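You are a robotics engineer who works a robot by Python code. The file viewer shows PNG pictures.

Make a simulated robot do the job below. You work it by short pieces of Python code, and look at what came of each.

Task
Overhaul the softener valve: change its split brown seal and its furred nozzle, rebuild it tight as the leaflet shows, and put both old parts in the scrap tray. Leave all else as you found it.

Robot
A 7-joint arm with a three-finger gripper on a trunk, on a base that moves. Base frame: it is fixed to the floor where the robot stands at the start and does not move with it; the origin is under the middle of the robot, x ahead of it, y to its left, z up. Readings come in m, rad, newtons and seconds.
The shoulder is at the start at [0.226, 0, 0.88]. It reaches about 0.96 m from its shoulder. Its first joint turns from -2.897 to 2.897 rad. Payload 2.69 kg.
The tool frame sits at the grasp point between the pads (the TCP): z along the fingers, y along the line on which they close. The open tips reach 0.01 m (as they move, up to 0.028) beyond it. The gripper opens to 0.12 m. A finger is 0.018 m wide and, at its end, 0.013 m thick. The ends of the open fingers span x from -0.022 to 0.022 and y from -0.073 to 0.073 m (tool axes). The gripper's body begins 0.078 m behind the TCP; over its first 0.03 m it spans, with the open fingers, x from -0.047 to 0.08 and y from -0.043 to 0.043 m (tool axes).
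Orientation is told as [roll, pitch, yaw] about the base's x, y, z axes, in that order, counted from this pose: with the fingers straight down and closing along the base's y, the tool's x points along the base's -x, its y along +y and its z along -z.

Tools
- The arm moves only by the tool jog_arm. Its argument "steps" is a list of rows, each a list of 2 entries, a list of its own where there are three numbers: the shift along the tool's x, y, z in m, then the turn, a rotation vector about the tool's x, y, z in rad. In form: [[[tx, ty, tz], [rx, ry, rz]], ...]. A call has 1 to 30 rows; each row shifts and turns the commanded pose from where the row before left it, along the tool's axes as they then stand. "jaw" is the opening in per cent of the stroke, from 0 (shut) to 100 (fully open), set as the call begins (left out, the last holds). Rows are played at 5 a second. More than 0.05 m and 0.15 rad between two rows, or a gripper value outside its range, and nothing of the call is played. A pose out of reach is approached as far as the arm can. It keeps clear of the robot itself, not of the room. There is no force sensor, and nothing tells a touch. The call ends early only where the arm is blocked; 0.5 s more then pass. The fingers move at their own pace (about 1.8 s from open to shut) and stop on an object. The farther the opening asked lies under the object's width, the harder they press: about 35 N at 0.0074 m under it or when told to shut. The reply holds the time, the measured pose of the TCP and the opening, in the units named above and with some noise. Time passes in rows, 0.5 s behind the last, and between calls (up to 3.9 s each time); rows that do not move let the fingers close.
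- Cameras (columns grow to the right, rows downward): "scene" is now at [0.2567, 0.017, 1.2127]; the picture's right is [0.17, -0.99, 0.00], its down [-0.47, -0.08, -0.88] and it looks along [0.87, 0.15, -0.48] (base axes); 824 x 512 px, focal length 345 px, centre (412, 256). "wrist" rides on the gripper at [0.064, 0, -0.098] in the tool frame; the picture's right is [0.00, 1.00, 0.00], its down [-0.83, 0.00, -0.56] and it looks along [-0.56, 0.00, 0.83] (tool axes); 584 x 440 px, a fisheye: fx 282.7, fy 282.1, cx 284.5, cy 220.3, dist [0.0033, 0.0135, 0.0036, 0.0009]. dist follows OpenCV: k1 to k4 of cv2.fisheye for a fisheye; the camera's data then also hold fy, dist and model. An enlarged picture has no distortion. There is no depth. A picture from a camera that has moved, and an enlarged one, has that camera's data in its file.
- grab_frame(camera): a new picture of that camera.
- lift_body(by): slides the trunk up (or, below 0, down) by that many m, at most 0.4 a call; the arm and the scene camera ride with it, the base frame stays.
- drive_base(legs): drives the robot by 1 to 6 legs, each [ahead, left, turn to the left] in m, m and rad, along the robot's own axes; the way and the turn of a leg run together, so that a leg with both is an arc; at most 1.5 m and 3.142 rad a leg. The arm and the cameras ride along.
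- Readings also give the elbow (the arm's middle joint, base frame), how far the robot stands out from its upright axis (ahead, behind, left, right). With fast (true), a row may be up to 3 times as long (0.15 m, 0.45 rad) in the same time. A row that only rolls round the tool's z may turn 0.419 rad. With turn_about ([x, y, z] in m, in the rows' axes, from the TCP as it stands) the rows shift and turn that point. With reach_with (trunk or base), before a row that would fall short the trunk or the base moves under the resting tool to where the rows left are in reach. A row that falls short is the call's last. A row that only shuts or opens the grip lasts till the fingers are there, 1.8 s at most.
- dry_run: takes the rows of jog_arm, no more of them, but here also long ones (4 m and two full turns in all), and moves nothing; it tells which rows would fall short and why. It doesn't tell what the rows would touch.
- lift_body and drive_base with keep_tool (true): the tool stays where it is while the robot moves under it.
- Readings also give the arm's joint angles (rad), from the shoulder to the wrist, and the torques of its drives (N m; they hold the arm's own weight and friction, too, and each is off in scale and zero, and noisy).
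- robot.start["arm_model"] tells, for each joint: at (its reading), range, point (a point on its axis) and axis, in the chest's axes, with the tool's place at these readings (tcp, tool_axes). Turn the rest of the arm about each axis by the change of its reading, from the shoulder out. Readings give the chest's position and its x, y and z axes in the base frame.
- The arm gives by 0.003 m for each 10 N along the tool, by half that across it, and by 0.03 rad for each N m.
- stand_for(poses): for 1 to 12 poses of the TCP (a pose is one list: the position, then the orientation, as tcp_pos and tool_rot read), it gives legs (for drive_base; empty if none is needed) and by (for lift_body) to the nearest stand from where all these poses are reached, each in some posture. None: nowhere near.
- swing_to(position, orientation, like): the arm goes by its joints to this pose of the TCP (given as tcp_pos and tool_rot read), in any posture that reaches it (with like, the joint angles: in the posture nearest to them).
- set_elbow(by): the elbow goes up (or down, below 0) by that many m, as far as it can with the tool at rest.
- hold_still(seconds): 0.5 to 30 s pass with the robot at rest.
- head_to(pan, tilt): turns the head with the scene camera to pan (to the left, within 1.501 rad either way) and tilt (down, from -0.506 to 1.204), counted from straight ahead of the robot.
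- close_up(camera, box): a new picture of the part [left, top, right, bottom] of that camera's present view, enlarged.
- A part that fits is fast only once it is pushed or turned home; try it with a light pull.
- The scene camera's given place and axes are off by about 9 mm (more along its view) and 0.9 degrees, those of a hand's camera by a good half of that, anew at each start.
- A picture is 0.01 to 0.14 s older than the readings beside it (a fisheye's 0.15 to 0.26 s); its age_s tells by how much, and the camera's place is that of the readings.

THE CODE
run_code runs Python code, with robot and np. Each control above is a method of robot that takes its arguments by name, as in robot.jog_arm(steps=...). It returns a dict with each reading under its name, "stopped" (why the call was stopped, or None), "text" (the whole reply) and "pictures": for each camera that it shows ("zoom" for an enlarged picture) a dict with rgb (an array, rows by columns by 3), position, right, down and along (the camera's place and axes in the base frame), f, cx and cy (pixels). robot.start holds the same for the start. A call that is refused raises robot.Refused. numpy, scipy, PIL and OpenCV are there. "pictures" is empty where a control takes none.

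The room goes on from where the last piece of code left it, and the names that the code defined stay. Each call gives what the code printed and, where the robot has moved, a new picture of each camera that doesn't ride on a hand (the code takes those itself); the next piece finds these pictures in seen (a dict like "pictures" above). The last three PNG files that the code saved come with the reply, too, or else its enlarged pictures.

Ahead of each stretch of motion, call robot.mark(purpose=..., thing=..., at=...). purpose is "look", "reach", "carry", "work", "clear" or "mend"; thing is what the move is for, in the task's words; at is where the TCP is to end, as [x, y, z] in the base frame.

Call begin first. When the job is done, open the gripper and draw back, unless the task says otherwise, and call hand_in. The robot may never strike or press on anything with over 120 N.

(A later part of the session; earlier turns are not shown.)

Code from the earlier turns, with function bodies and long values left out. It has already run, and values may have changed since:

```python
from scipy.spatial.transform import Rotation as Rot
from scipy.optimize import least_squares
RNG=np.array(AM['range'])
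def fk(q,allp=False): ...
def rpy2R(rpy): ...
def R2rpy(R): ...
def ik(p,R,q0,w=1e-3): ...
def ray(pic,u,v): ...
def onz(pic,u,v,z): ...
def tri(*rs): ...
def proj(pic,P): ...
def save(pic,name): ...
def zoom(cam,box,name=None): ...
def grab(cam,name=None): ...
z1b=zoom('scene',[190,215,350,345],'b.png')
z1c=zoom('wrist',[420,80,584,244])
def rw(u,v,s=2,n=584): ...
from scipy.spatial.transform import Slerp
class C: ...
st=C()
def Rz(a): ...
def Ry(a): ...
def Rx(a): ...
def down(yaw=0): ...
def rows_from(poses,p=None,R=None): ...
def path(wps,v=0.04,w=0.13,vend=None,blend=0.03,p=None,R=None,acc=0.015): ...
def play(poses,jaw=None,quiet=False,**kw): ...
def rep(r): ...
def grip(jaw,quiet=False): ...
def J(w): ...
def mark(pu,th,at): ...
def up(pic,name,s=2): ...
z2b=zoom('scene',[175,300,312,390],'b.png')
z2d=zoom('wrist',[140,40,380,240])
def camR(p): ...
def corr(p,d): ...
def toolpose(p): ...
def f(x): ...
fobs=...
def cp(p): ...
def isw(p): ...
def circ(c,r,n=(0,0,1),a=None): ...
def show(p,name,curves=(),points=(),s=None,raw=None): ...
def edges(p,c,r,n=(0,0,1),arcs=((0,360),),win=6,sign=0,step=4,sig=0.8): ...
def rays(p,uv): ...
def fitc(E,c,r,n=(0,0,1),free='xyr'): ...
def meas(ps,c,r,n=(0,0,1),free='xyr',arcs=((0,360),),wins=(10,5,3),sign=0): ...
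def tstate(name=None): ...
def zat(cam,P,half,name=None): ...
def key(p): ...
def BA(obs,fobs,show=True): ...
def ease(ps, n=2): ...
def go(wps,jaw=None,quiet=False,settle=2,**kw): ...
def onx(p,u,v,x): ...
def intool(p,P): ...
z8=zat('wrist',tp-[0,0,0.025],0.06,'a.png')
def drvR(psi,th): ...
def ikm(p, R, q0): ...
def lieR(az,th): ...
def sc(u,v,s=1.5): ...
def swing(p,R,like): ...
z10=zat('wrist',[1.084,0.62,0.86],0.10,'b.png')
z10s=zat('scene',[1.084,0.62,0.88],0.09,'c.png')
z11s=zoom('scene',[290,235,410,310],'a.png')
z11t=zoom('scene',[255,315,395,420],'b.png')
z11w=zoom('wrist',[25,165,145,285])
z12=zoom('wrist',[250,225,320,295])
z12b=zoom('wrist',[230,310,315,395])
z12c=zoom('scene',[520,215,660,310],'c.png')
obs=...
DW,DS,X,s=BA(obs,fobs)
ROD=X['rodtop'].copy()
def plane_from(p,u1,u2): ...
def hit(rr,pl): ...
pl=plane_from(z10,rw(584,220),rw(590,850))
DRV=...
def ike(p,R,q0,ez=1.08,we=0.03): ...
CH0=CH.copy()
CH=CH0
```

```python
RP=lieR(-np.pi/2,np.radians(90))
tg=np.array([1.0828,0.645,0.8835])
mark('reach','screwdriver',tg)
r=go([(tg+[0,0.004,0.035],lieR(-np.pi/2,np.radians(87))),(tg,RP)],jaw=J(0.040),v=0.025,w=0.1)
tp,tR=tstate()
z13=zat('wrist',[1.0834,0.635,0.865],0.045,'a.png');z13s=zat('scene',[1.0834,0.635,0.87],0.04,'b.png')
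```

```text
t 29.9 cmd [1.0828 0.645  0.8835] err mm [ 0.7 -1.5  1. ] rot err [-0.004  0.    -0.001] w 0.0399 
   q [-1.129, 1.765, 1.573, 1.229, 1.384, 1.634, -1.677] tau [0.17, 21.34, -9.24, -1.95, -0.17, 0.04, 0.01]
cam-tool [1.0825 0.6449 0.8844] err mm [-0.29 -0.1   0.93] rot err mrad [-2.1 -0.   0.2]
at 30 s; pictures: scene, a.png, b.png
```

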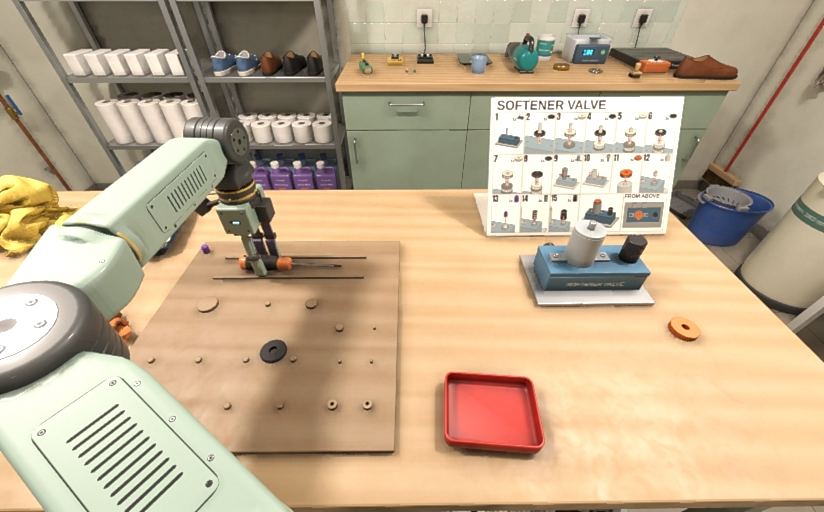

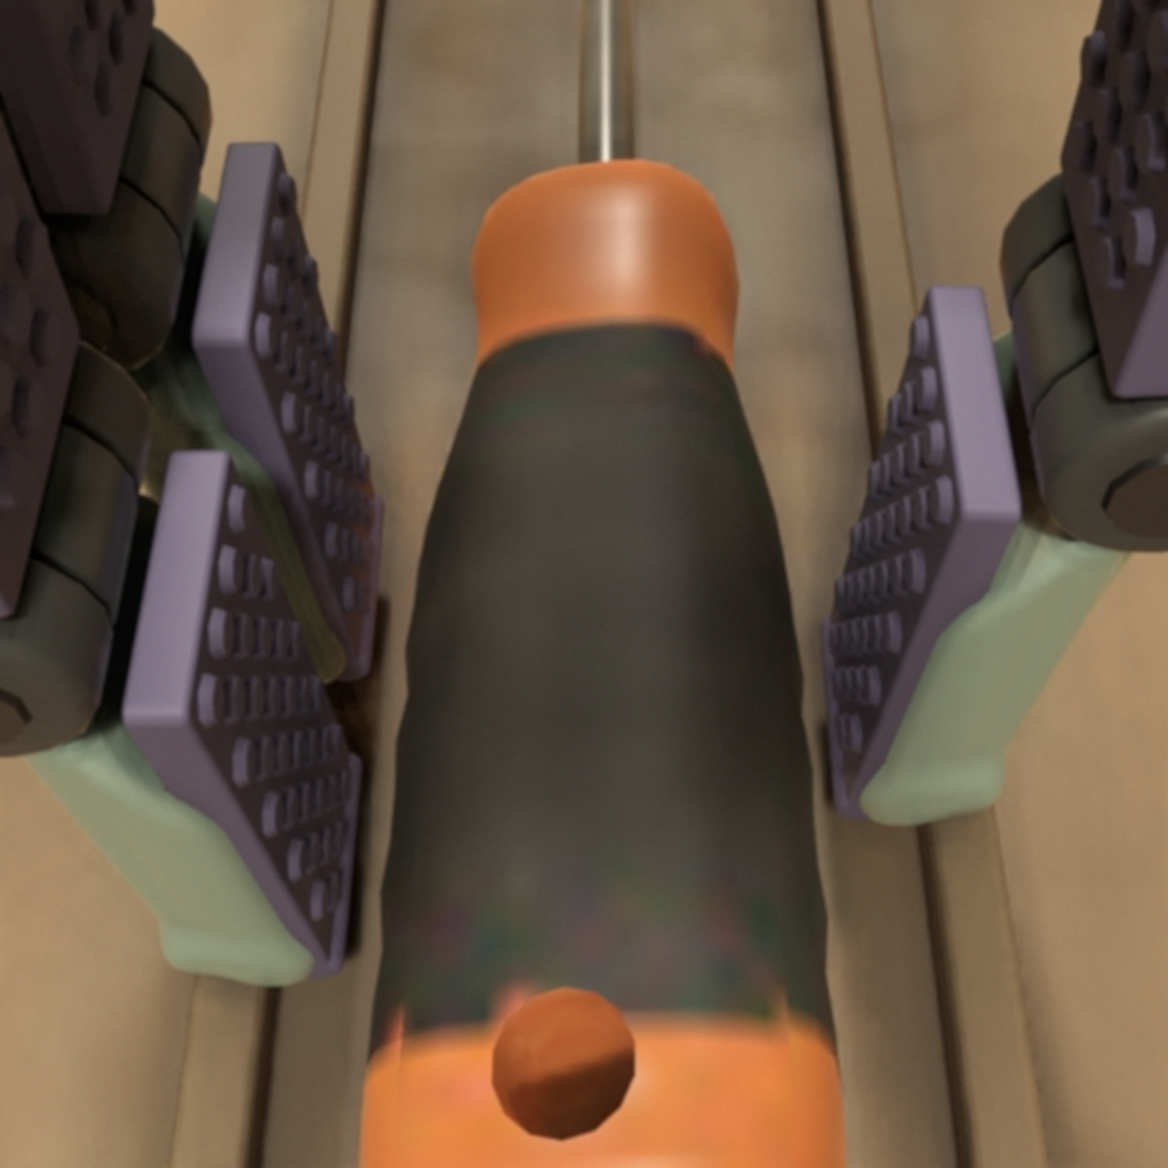

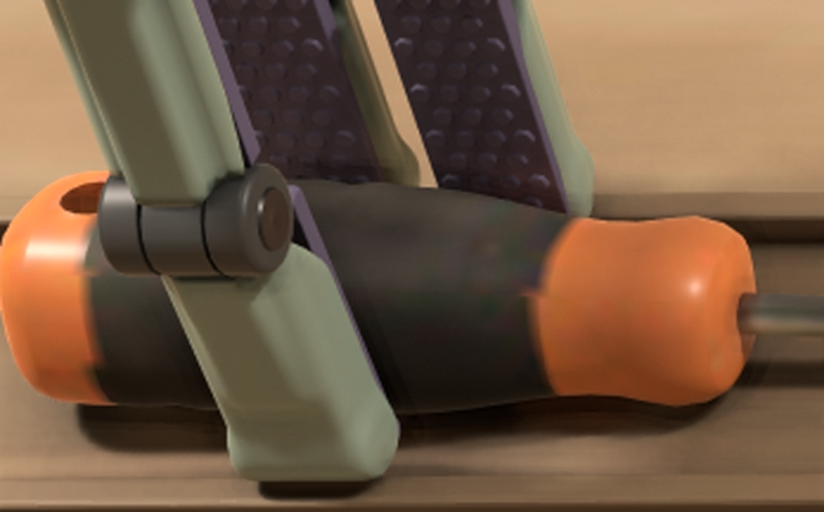

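```python
r=go([st.p+[0.0004,0,-0.0045]],jaw=J(0.036),v=0.003,settle=1)
r=grip(J(0.0285))
tp,tR=tstate()
GD=dict(cmd=st.p.copy(),R=st.R.copy(),tool=(tp,tR))
z14=zat('wrist',[1.0834,0.60,0.865],0.09,'a.png');z14s=zat('scene',[1.0834,0.60,0.87],0.08,'b.png')
```

```text
t 30.7 cmd [1.0832 0.645  0.879 ] err mm [ 0.8 -1.2  5.1] rot err [-0.001 -0.01  -0.002] w 0.0355 
   q [-1.134, 1.761, 1.571, 1.236, 1.388, 1.623, -1.677] tau [-1.7, 16.5, -5.52, -1.5, 0.38, 0.55, -0.15]
t 31.8 cmd [1.0832 0.645  0.879 ] err mm [ 1.4 -0.5  4.9] rot err [-0.    -0.013 -0.005] w 0.0345 
   q [-1.134, 1.763, 1.571, 1.237, 1.391, 1.62, -1.676] tau [-1.71, 16.83, -4.71, -1.9, 0.15, 1.61, 0.03]
cam-tool [1.0849 0.6458 0.8832] err mm [1.73 0.79 4.25] rot err mrad [  1.  -14.4  -4.5]
at 32 s; pictures: scene, a.png, b.png
```

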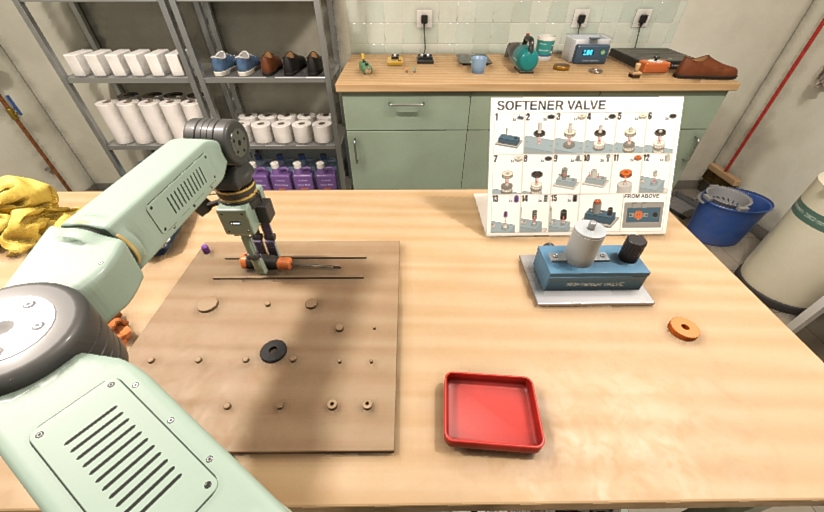

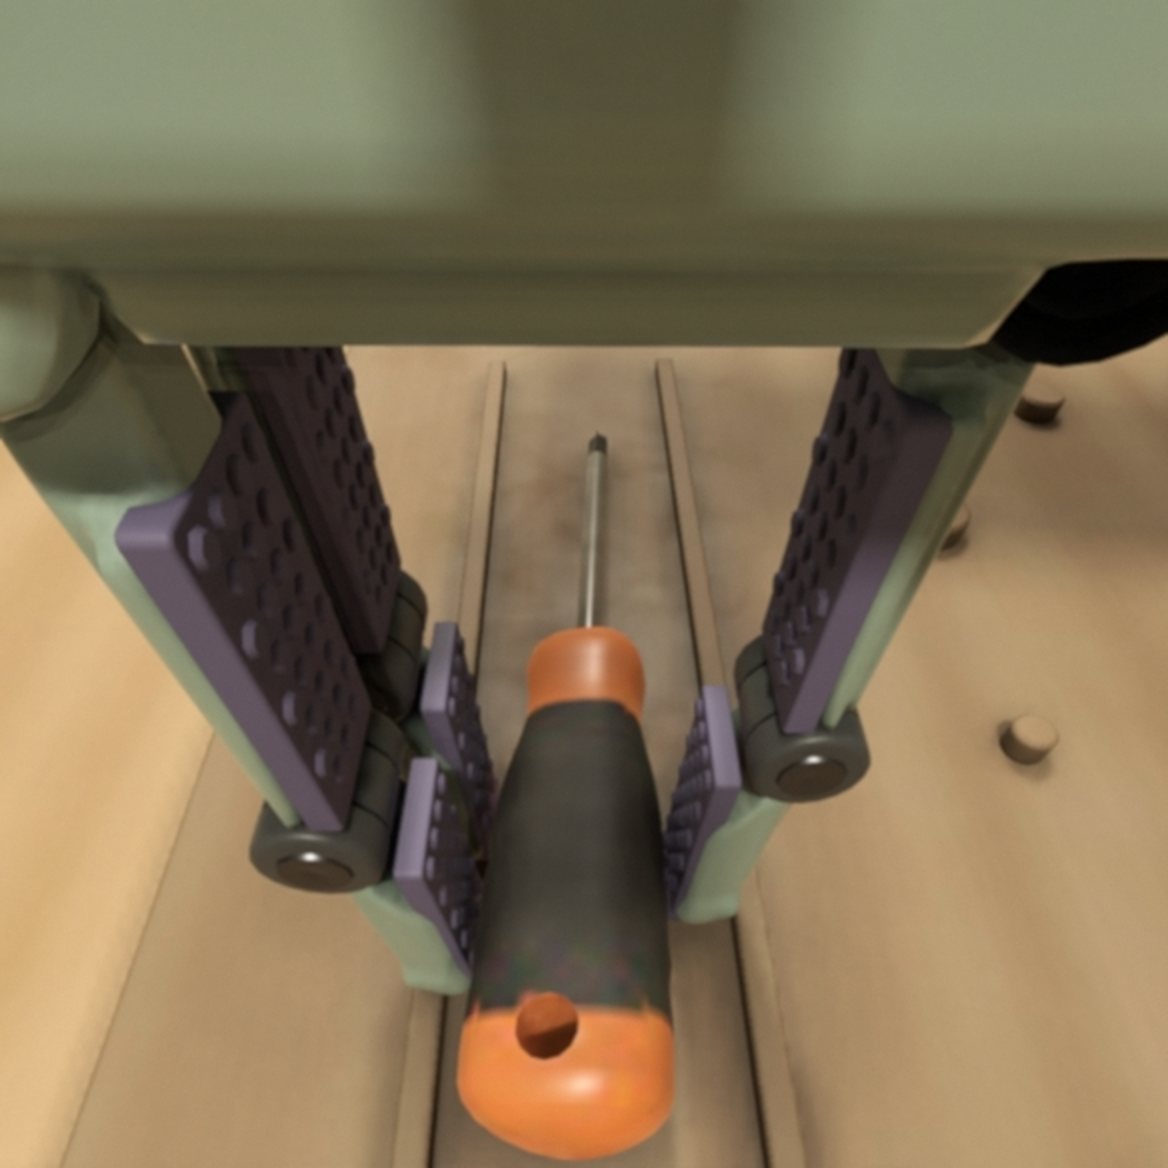

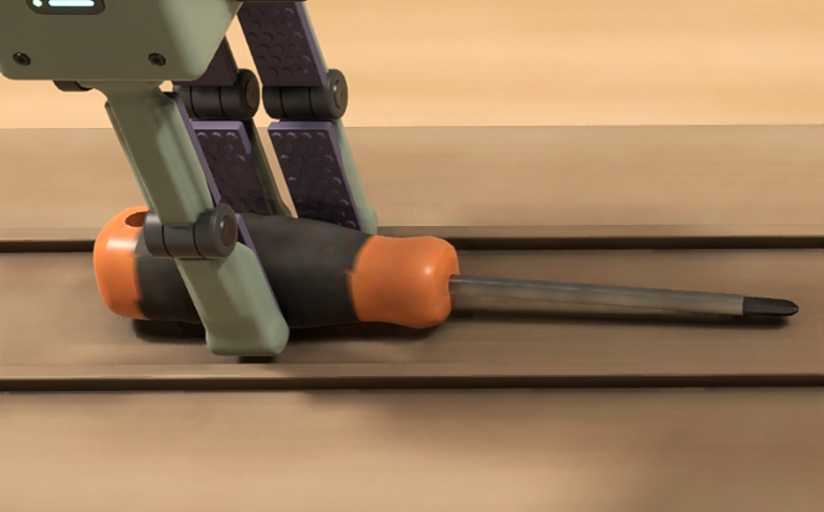

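```python
pl=plane_from(z14,rw(598,440),rw(568,1100))
tipW=hit(ray(cp(z14s),798,307),pl);shW=hit(ray(cp(z14s),452,285),pl)
TIP=tR.T@(tipW-tp);AXD=tR.T@(tipW-shW);AXD/=np.linalg.norm(AXD);print(tipW,TIP,AXD)
def sim(ps,q0,pts_=(),ez=1.1):
    q=np.array(q0);out=[]
    for P,R in ps:
        q,e=ike(P,R,q,ez=ez,we=0.01);PP=fk(q,True)[2]+CH
        out.append(np.r_[q,e*1e3,PP[3][2],PP[5][2],np.concatenate([P+R@t for t in pts_]) if len(pts_) else []])
    return np.array(out)
hz=np.radians(-20);hv=np.array([np.cos(hz),np.sin(hz),0])
th0=np.arctan2(-AXD[0],AXD[2]);R1=drvR(hz,th0)
tipg=np.array([ROD[0],ROD[1],1.005])+0.042*hv
P1=tipg-R1@TIP
Rm=Slerp([0,1],Rot.from_matrix([RP,R1]))(0.12).as_matrix()
ps=ease(path([(st.p+[0,0,0.04],RP),(st.p+[-0.02,-0.06,0.13],Rm),(P1+[-0.02,0.10,0.01],Slerp([0,1],Rot.from_matrix([RP,R1]))(0.85).as_matrix()),(P1,R1)],blend=[0.02,0.08,0.08],v=0.04,w=0.13))
o=sim(ps,st.last['joint angles'],[TIP]);print(np.round(o[::2],2))
print(len(ps),robot.dry_run(steps=rows_from(ps[:30]))['text'])
```

```text
[1.0781 0.4882 0.8551] [-0.1577 -0.0066  0.0279] [-0.9981 -0.0396  0.0473]
[[-1.13  1.79  1.59  1.22  1.36  1.63 -1.67  0.    1.1   1.13  1.08  0.49  0.86]
 [-1.17  1.87  1.51  1.33  1.34  1.64 -1.69  0.    1.13  1.19  1.06  0.47  0.92]
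 [-1.22  1.9   1.35  1.55  1.41  1.65 -1.76  0.    1.15  1.24  1.04  0.42  0.96]
 [-1.23  1.89  1.22  1.77  1.53  1.62 -1.81  0.    1.15  1.25  1.02  0.37  0.96]
 [-1.17  1.88  1.14  1.95  1.67  1.61 -1.86  0.    1.15  1.26  1.01  0.32  0.97]
 [-1.07  1.89  1.09  2.07  1.81  1.62 -1.88  0.    1.15  1.25  1.01  0.27  0.97]
 [-0.94  1.9   1.07  2.15  1.97  1.63 -1.86  0.    1.15  1.25  1.01  0.22  0.98]
 [-0.8   1.9   1.08  2.18  2.14  1.64 -1.79  0.    1.15  1.24  1.02  0.17  0.99]
 [-0.65  1.9   1.12  2.18  2.32  1.61 -1.68  0.    1.15  1.23  1.03  0.12  1.  ]
 [-0.53  1.89  1.2   2.14  2.5   1.51 -1.58  0.    1.15  1.21  1.06  0.07  1.01]
 [-0.45  1.92  1.33  2.08  2.65  1.36 -1.54  0.    1.15  1.18  1.09  0.02  1.01]
 [-0.44  1.93  1.35  2.06  2.67  1.32 -1.55  0.    1.16  1.18  1.1   0.01  1.01]]
24 every row is in reach
at 32 s; pictures: scene
```

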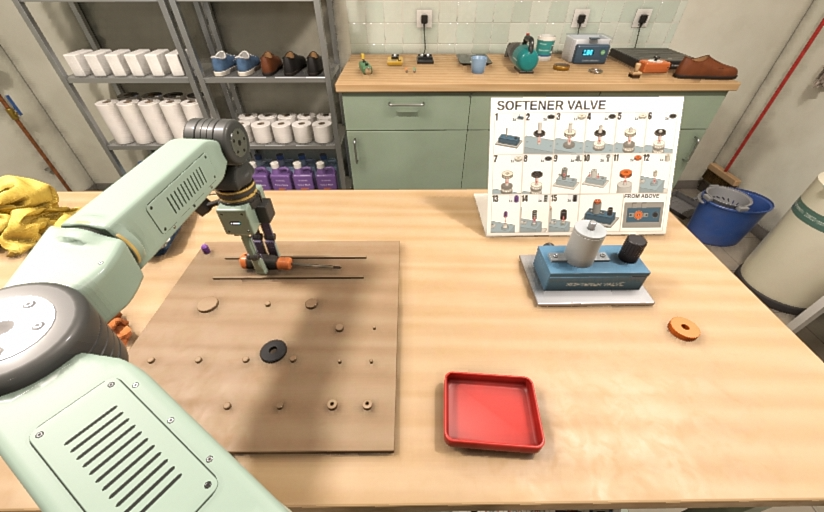

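```python
mark('carry','screwdriver',P1)
r=play(ps);print(r['elbow'])
tp,tR=tstate()
tw=tp+tR@TIP
z15=zat('wrist',tw,0.07,'a.png');z15s=zat('scene',tw+[0,0,0.07],0.12,'b.png')
```

```text
t 37.1 cmd [1.0741 0.0131 1.1638] err mm [ 0.2 -0.4  1.3] rot err [-0.002  0.001  0.002] w 0.0342 
   q [-0.431, 1.927, 1.34, 2.056, 2.665, 1.328, -1.534] tau [0.43, 15.23, -10.49, -4.46, 1.8, 0.04, -0.06]
[0.8569, 0.4549, 1.153]
cam-tool [1.0752 0.0127 1.166 ] err mm [ 1.12 -0.41  2.16] rot err mrad [-2.7  2.4  3.7]
at 37 s; pictures: scene, a.png, b.png
```

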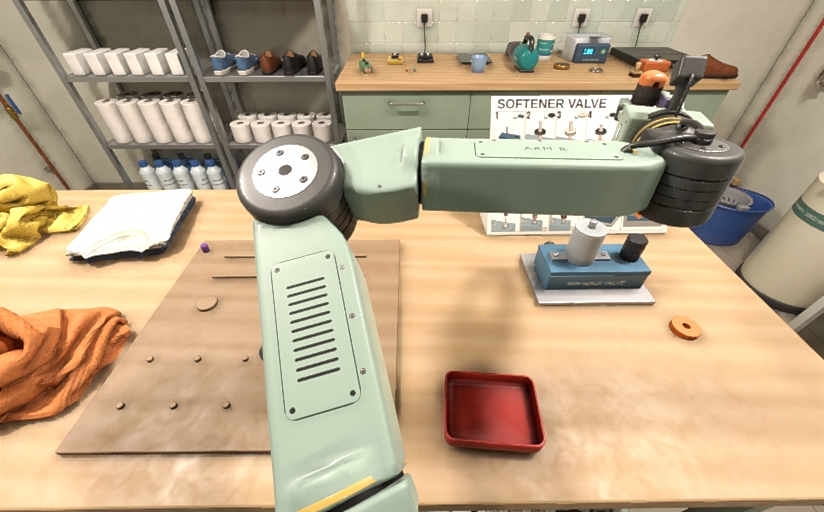

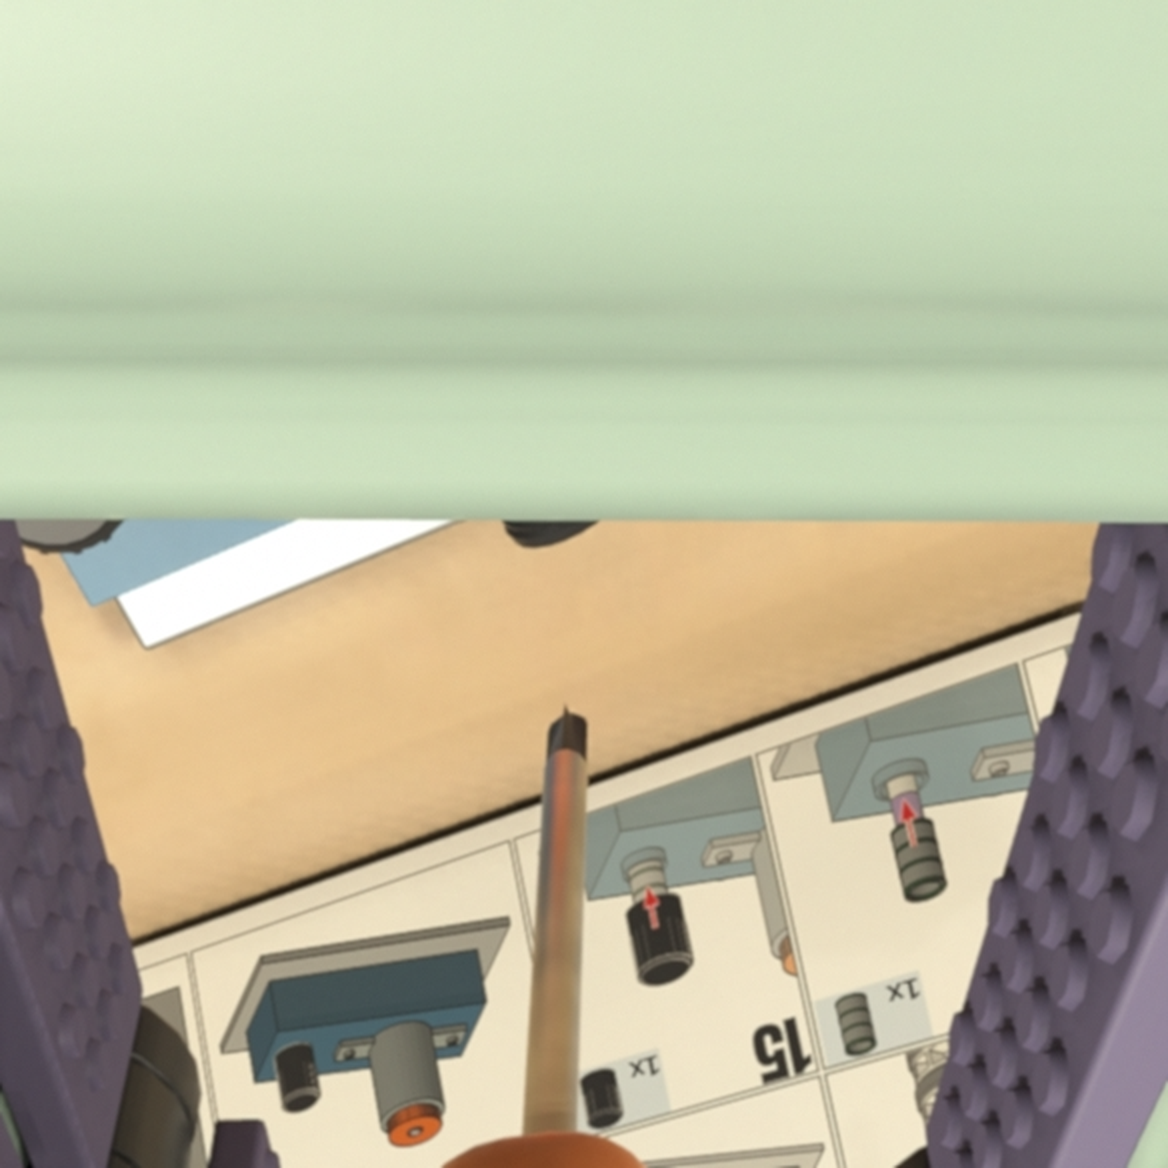

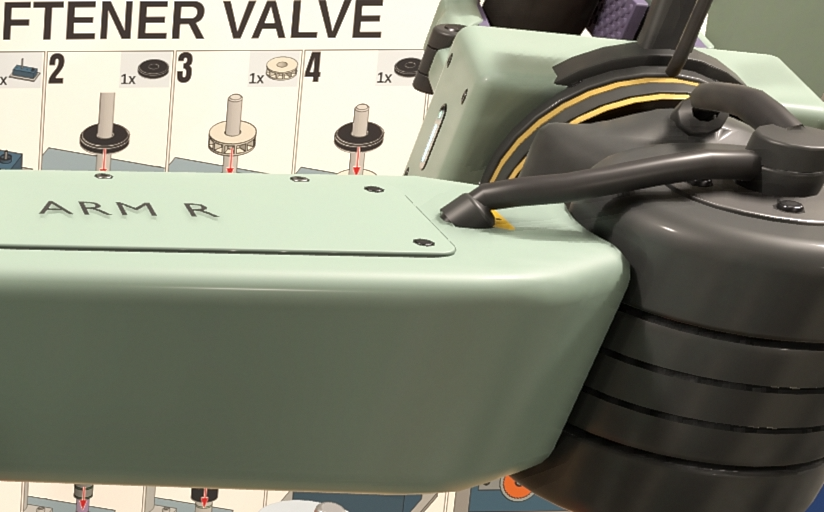

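```python
def tray_(p,u):  # ray in tool frame
    tp,tR=toolpose(p);o,d=ray(cp(p),*u);return tR.T@(o-tp),tR.T@d
def onsphere(rr,c,L):
    o,d=rr;b=(o-c)@d;t=-b+np.sqrt(b*b-((o-c)@(o-c)-L*L));return o+t*d
PV=np.array([0,0.0,0.0205]);LT=np.linalg.norm(TIP-PV)
print(LT,onsphere(tray_(z14,rw(598,440)),PV,LT),onsphere(tray_(z15,rw(567,716)),PV,LT))
yv=R1[:,1]
PVW=np.array([ROD[0],ROD[1],0.928+0.157])+0.030*hv+0.0045*yv
def pivpose(thd,off=0.0):
    R=drvR(hz,np.radians(thd));return (PVW+off*hv-R@PV,R)
thd0=np.degrees(th0)
ps=path([pivpose(thd0,0.010),pivpose(thd0-6,0.004)]+[pivpose(t) for t in np.linspace(thd0-12,55,4)],v=0.02,w=0.08,blend=0.01)
o=sim(ps,st.last['joint angles']);print(np.round(o[::3],2))
mark('work','screwdriver',pivpose(0)[0])
r=play(ease(ps));print(r['elbow'])
tp,tR=tstate()
z16=zoom('wrist',[180,160,400,380]);up(z16,'a.png');z16s=zat('scene',PVW-[0,0,0.07],0.13,'b.png')
```

```text
0.15798226380610617 [-0.1574 -0.0064  0.0328] [-0.1575 -0.0059  0.0315]
[[-0.44  1.93  1.38  2.08  2.69  1.32 -1.58  0.01  1.16  1.16]
 [-0.43  1.97  1.55  2.14  2.79  1.32 -1.76  0.01  1.16  1.1 ]
 [-0.44  1.9   1.39  2.1   2.51  1.34 -1.53  0.    1.14  1.15]
 [-0.38  1.84  1.25  1.97  2.23  1.43 -1.29  0.    1.13  1.21]]
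t 40.0 cmd [1.0669 0.018  1.0968] err mm [ 0.5 -0.5  1.7] rot err [ 0.001 -0.005 -0.   ] w 0.033 
   q [-0.363, 1.894, 1.232, 1.871, 2.061, 1.445, -1.218] tau [-0.35, 15.6, -10.74, -3.28, 1.37, -0.47, -0.09]
[0.8695, 0.4335, 1.1427]
cam-tool [1.069  0.0182 1.0983] err mm [2.14 0.29 1.55] rot err mrad [ 0.5 -3.  -1.5]
at 40 s; pictures: scene, a.png, b.png
```

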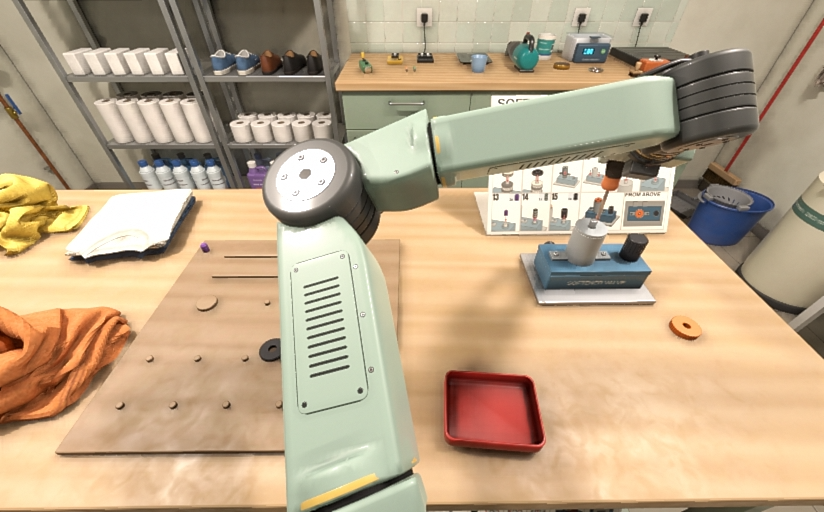

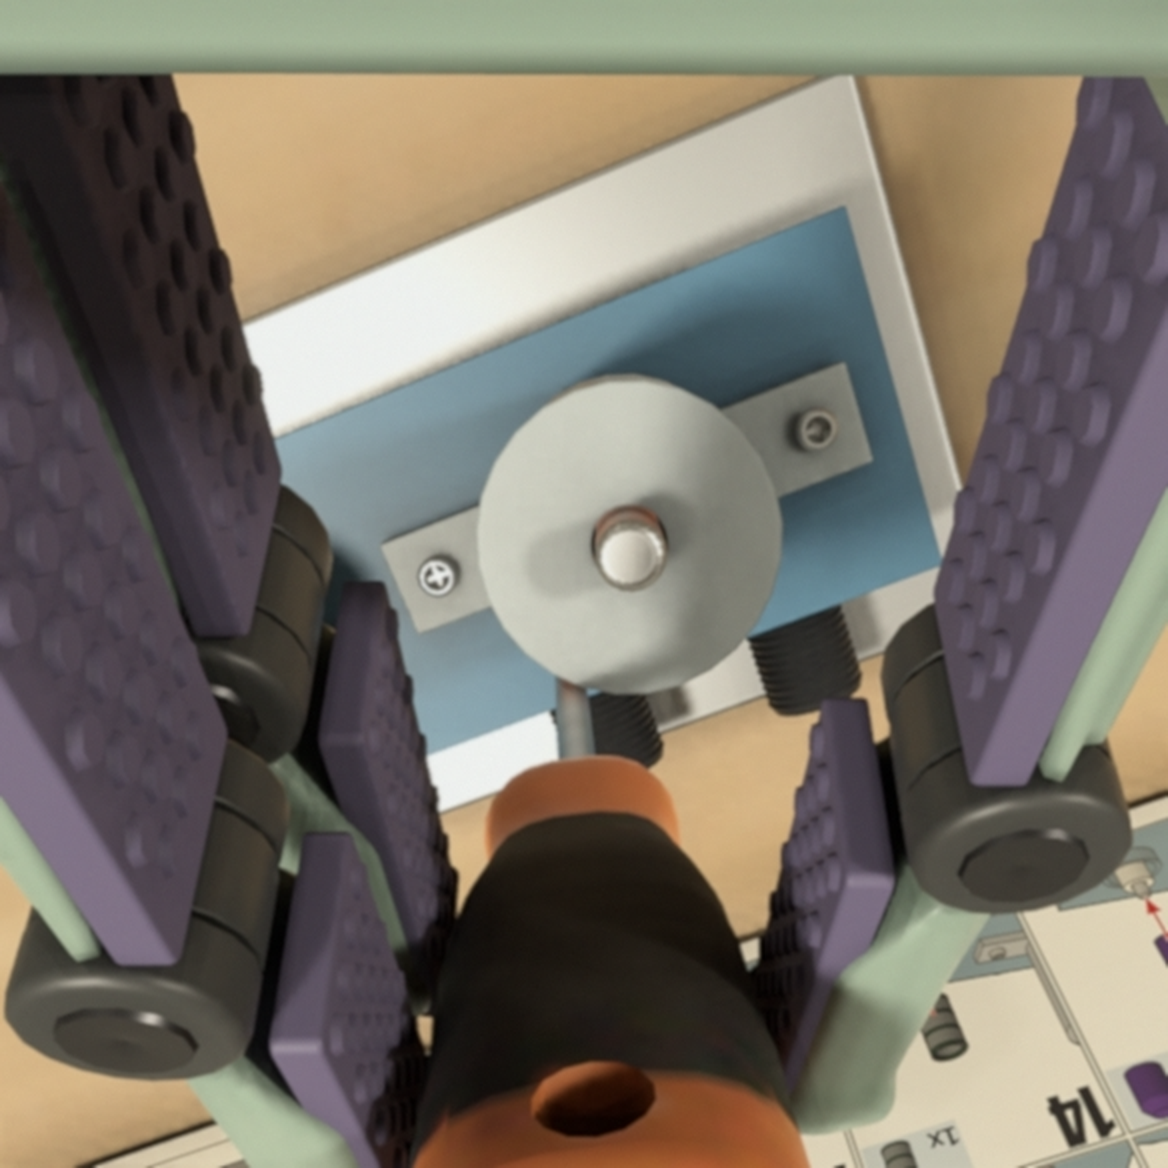

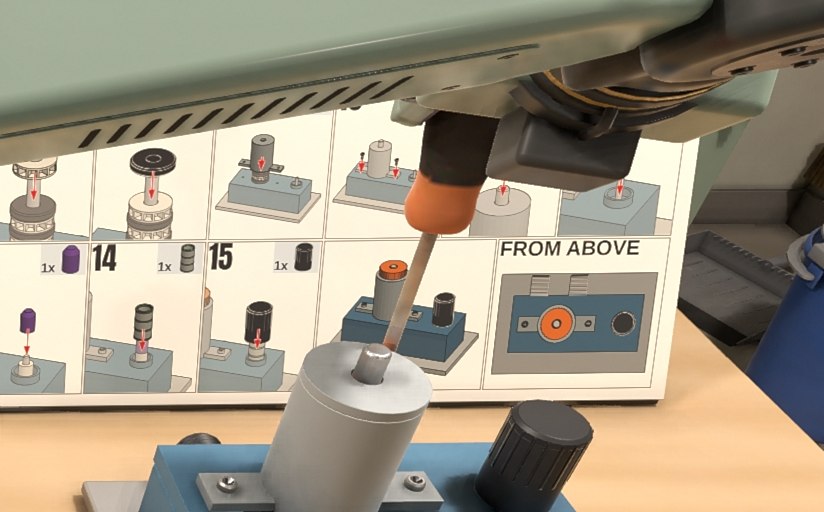

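```python
PVW=PVW-0.008*yv
ps=path([pivpose(t) for t in np.linspace(50,22,5)],v=0.02,w=0.09,blend=0.01)
r=play(ease(ps));print(r['elbow'])
tp,tR=tstate()
z17=zoom('wrist',[180,80,400,300]);up(z17,'a.png');z17s=zat('scene',PVW-[0,0,0.04],0.12,'b.png')
```

```text
t 42.5 cmd [1.0782 0.0224 1.104 ] err mm [ 0.2 -2.6 -0.8] rot err [-0.    -0.     0.001] w 0.0318 
   q [-0.122, 1.957, 1.227, 1.267, 1.585, 1.749, -0.836] tau [0.77, 20.18, -9.01, -2.28, 0.23, -0.34, -0.07]
[0.87, 0.3524, 1.1645]
cam-tool [1.0797 0.0194 1.1049] err mm [ 1.54 -2.99  0.86] rot err mrad [ 1.5 -1.4  1.3]
at 42 s; pictures: scene, a.png, b.png
```

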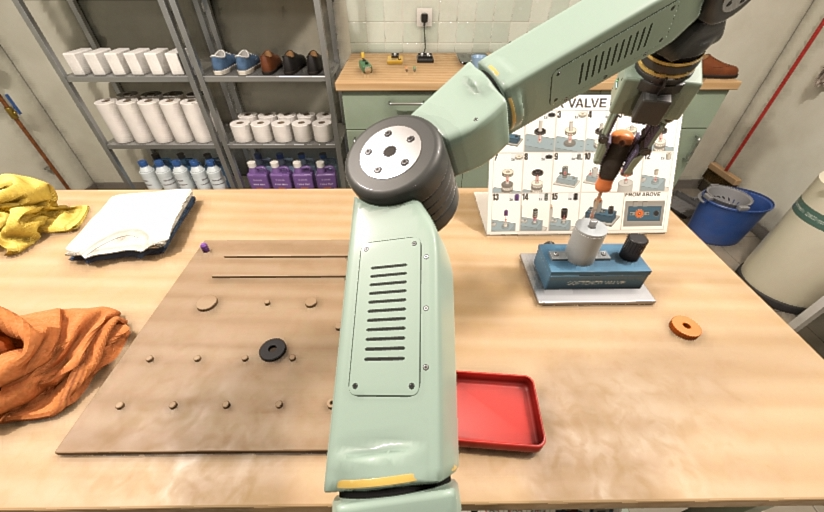

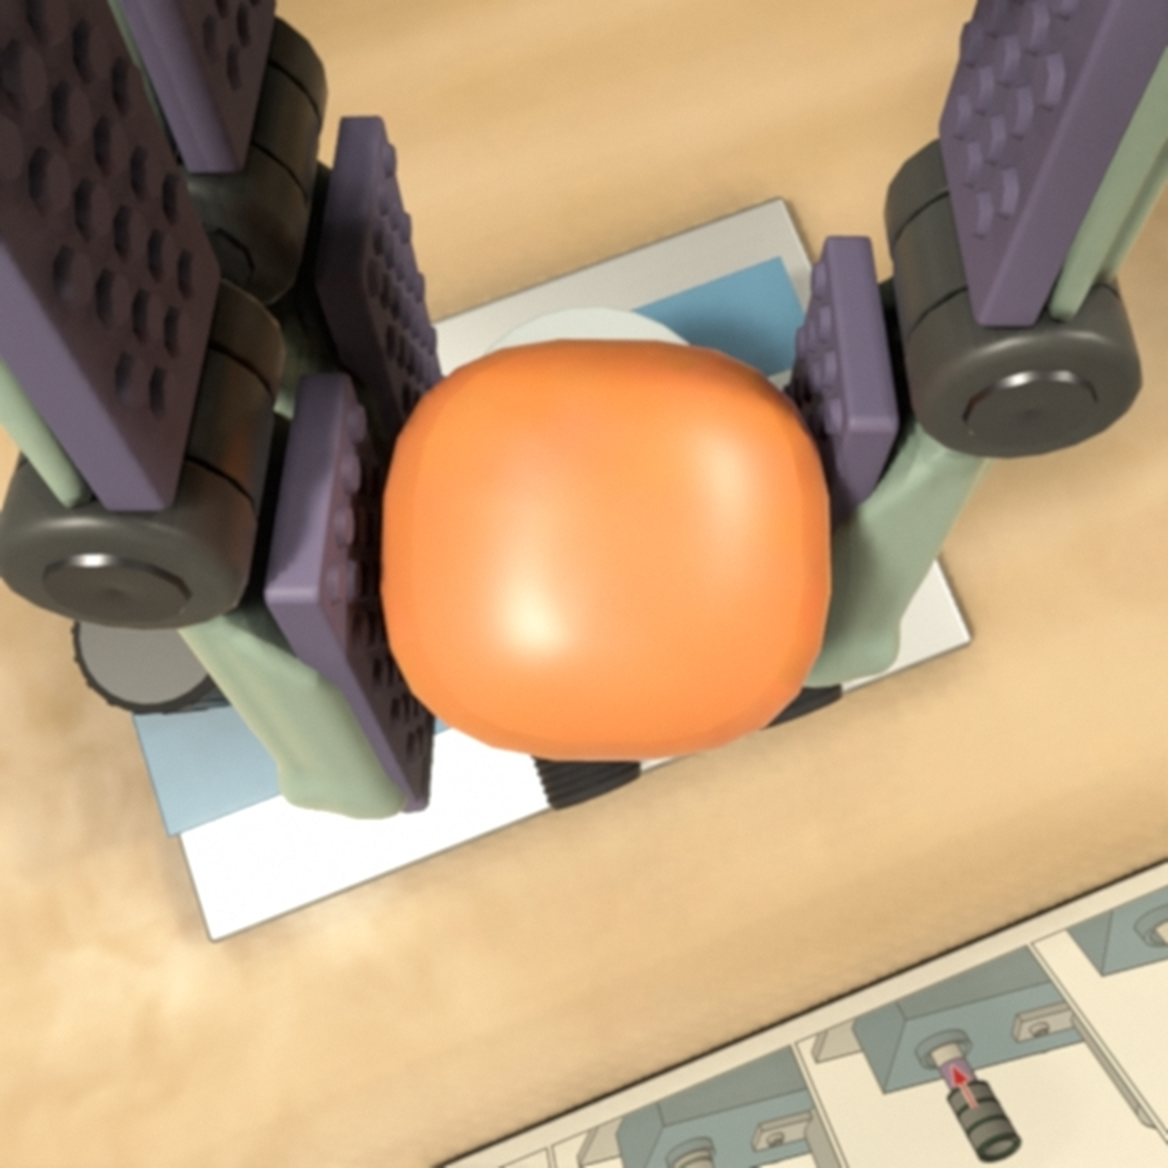

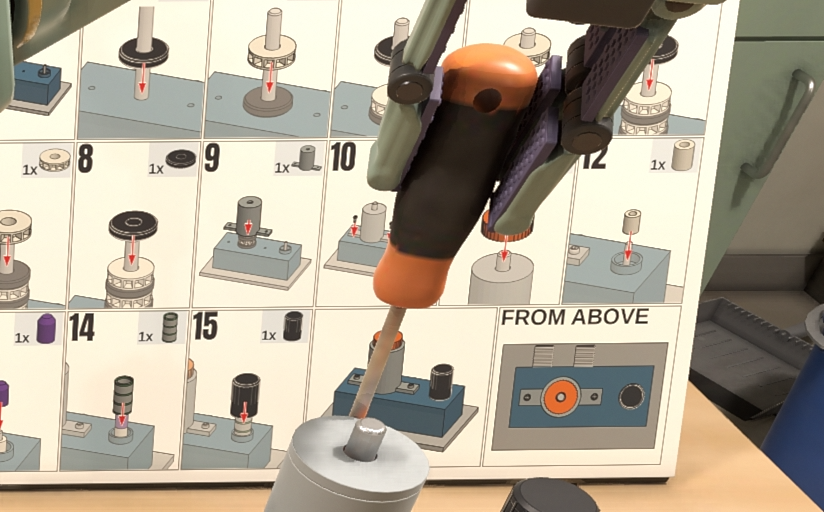

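```python
ps=path([pivpose(t) for t in np.linspace(17,0,4)],v=0.02,w=0.08,blend=0.01)
r=play(ease(ps));print(r['elbow'])
tp,tR=tstate()
z18=zoom('wrist',[205,80,365,240]);up(z18,'a.png');z18s=zat('scene',PVW-[0,0,0.04],0.12,'b.png')
```

```text
t 44.3 cmd [1.0854 0.0197 1.1055] err mm [ 0.3 -1.  -1.1] rot err [-0.001 -0.009 -0.005] w 0.0318 
   q [0.23, 2.023, 1.435, 0.552, 1.438, 2.014, -0.49] tau [0.25, 23.32, -4.49, -0.89, -0.14, 0.14, -0.08]
[0.8451, 0.241, 1.1788]
cam-tool [1.0866 0.0184 1.1054] err mm [ 1.26 -1.32 -0.14] rot err mrad [-0.3 -7.4 -3.7]
at 44 s; pictures: scene, a.png, b.png
```

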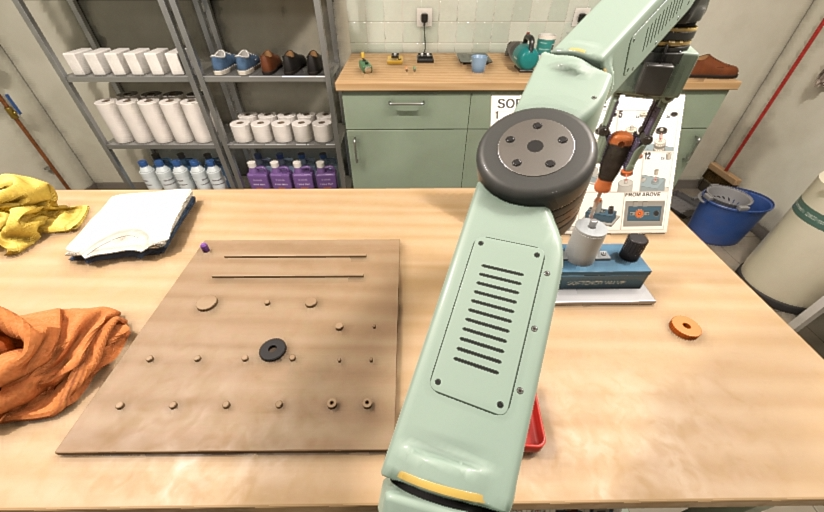

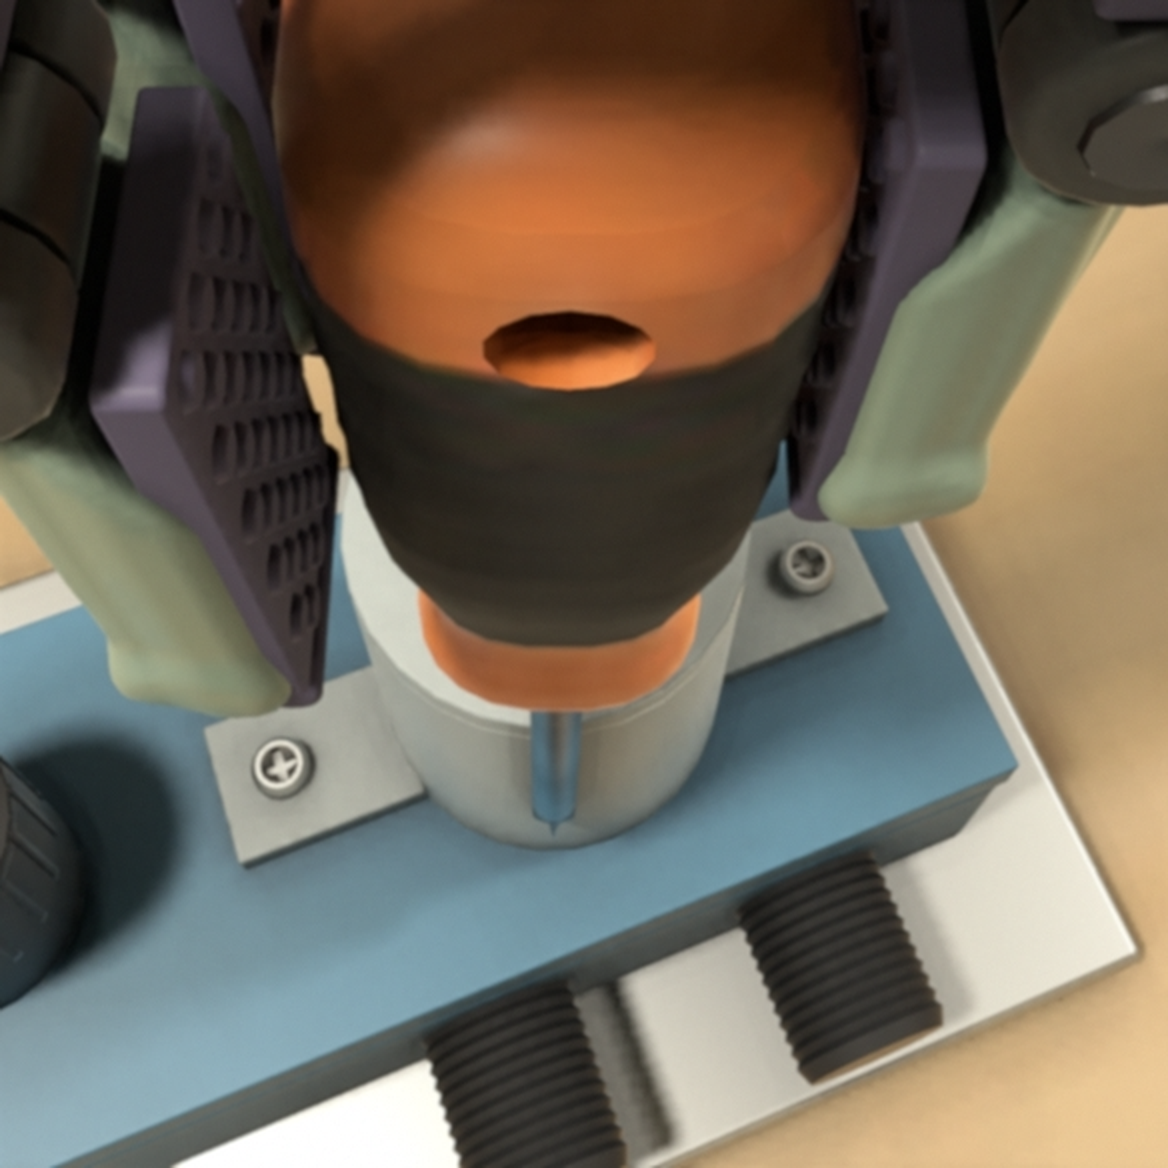

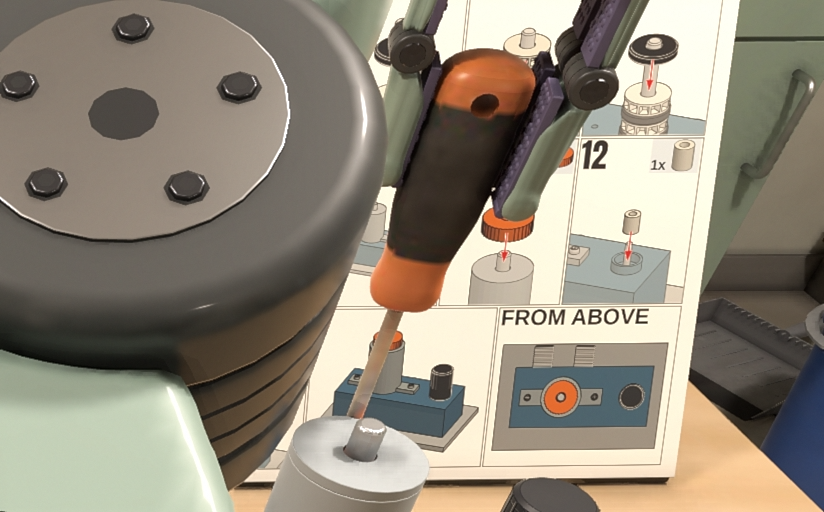

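```python
# hole position on the driver as it lay
hl=tri(ray(cp(z10),*rw(572,725)),ray(cp(z10s),239,255))[0];print('hole lying',hl,'to tip',np.linalg.norm(hl-DRV['tip']),hl[2]-0.865)
o1,d1=ray(cp(z18),*rw(569,350));o2,d2=ray(cp(z18s),485,103)
for hw in (0.0145,0.016):
    Cw,e=tri((o1-hw*tR[:,0],d1),(o2+hw*tR[:,0],d2));Ct=tR.T@(Cw-tp)
    for L in (0.188,0.191):
        T_=onsphere(tray_(z18,rw(553,822)),Ct,L);print(hw,L,Ct,e,T_,tp+tR@T_,np.hypot(*(tp+tR@T_-ROD)[:2]))
P=[X[k] for k in ['scrL','scrR','earLB','earRB','earRF','bodyBL']]
for n,u in [('scrL',(806,566)),('scrR',(281,766)),('earLB',(887,608)),('earRB',(245,863)),('earRF',(206,728)),('bodyBL',(1017,766))]:
    print(n,(onz(cp(z18),*rw(*u),X[n][2])-X[n])*1e3)
for n,u in [('scrL',(816,429)),('scrR',(437,577)),('earLB',(872,460)),('earRB',(420,632)),('earRF',(382,543)),('earLF',(846,364)),('bodyFL',(846,206)),('rodtop',(629,553))]:
    print(n,(onz(cp(z16),*rw(*u),X[n][2])-X[n])*1e3)
```

```text
hole lying [1.086  0.6782 0.8794] to tip 0.19195364911925777 0.014405764916452735
0.0145 0.188 [ 0.0002 -0.0007 -0.009 ] [0.0003 0.0003] [-0.0056  0.0028  0.1788] [1.0817 0.0177 0.9265] 0.02726718505422208
0.0145 0.191 [ 0.0002 -0.0007 -0.009 ] [0.0003 0.0003] [-0.0063  0.0028  0.1818] [1.0811 0.0179 0.9235] 0.02659822620850745
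0.016 0.188 [-0.0008 -0.0009 -0.01  ] [0.0005 0.0005] [-0.0054  0.0028  0.1779] [1.0819 0.0176 0.9274] 0.02747251151344622
0.016 0.191 [-0.0008 -0.0009 -0.01  ] [0.0005 0.0005] [-0.0061  0.0028  0.1809] [1.0813 0.0178 0.9244] 0.026802707672361457
scrL [-0.8767 -0.1258 -0.    ]
scrR [-0.8064  0.2485  0.    ]
earLB [-1.7363  0.4007  0.    ]
earRB [-0.4507  0.9839  0.    ]
earRF [-0.7155  0.3085  0.    ]
bodyBL [-1.1284  0.0064  0.    ]
scrL [1.3124 0.71   0.    ]
scrR [1.2727 0.2909 0.    ]
earLB [1.303  1.1157 0.    ]
earRB [1.1448 0.9013 0.    ]
earRF [1.1043 0.7779 0.    ]
earLF [1.9687 1.3081 0.    ]
bodyFL [1.1748 1.5398 0.    ]
rodtop [0.9967 0.7759 0.    ]
at 44 s; pictures: none, as the robot has not moved
```

```python
TIP=np.array([-0.004,0.0025,0.179]);AXD=TIP-np.array([0,-0.0008,-0.0095]);AXD/=np.linalg.norm(AXD)
def alignR(ax):  # rotation (tool frame) taking ax to +z
    v=np.cross(ax,[0,0,1.]);s=np.linalg.norm(v);return Rot.from_rotvec(v/max(s,1e-12)*np.arcsin(s)).as_matrix()
def dpose(tip,yaw):
    R=down(yaw)@alignR(AXD);return (np.array(tip,float)-R@TIP,R)
SL=X['scrL'].copy();SR=X['scrR'].copy()
y0=np.radians(160)
wp=[dpose([1.094,0.016,0.928],y0-0.15),dpose([1.098,0.045,0.928],y0-0.7),dpose([1.075,0.072,0.926],y0-1.35),dpose(SL+[0,0,0.014],1.0)]
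ps=ease(path(wp,v=0.02,w=0.25,blend=0.012))
o=sim(ps,st.last['joint angles'],[TIP]);print(np.round(o[::2],3))
mark('carry','screwdriver to left screw',wp[-1][0])
r=play(ps,jaw=J(0.02),fast=True);print(r['elbow'])
tp,tR=tstate()
z19=zat('wrist',SL+[0,0,0.007],0.025,'a.png');z19s=zat('scene',SL+[0,0,0.01],0.025,'b.png');z19t=zat('scene',SL+[0,0,0.11],0.13,'c.png')
```

```text
[[ 0.246  2.063  1.606  0.522  1.307  1.961 -0.297  0.018  1.191  1.342  1.093  0.02   0.928]
 [ 0.131  2.079  1.593  0.656  1.242  1.93   0.165  0.011  1.197  1.342  1.096  0.042  0.928]
 [-0.015  2.072  1.488  0.863  1.226  1.919  0.57   0.01   1.198  1.341  1.082  0.064  0.927]
 [-0.101  2.062  1.425  1.012  1.199  1.911  0.982  0.009  1.196  1.337  1.061  0.072  0.923]
 [-0.117  2.061  1.415  1.046  1.189  1.908  1.1    0.009  1.196  1.336  1.055  0.072  0.922]]
t 46.5 cmd [1.0544 0.072  1.1006] err mm [ 0.2 -1.1  0.9] rot err [-0.002  0.006  0.005] w 0.0318 
   q [-0.087, 1.988, 1.279, 1.018, 1.319, 1.997, 1.084] tau [0.21, 20.52, -7.41, -1.56, -0.04, -0.11, -0.11]
[0.8637, 0.3393, 1.1703]
cam-tool [1.0556 0.0717 1.1026] err mm [ 1.14 -0.26  1.92] rot err mrad [-2.7  5.6  2.3]
at 47 s; pictures: scene, a.png, b.png, c.png
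```

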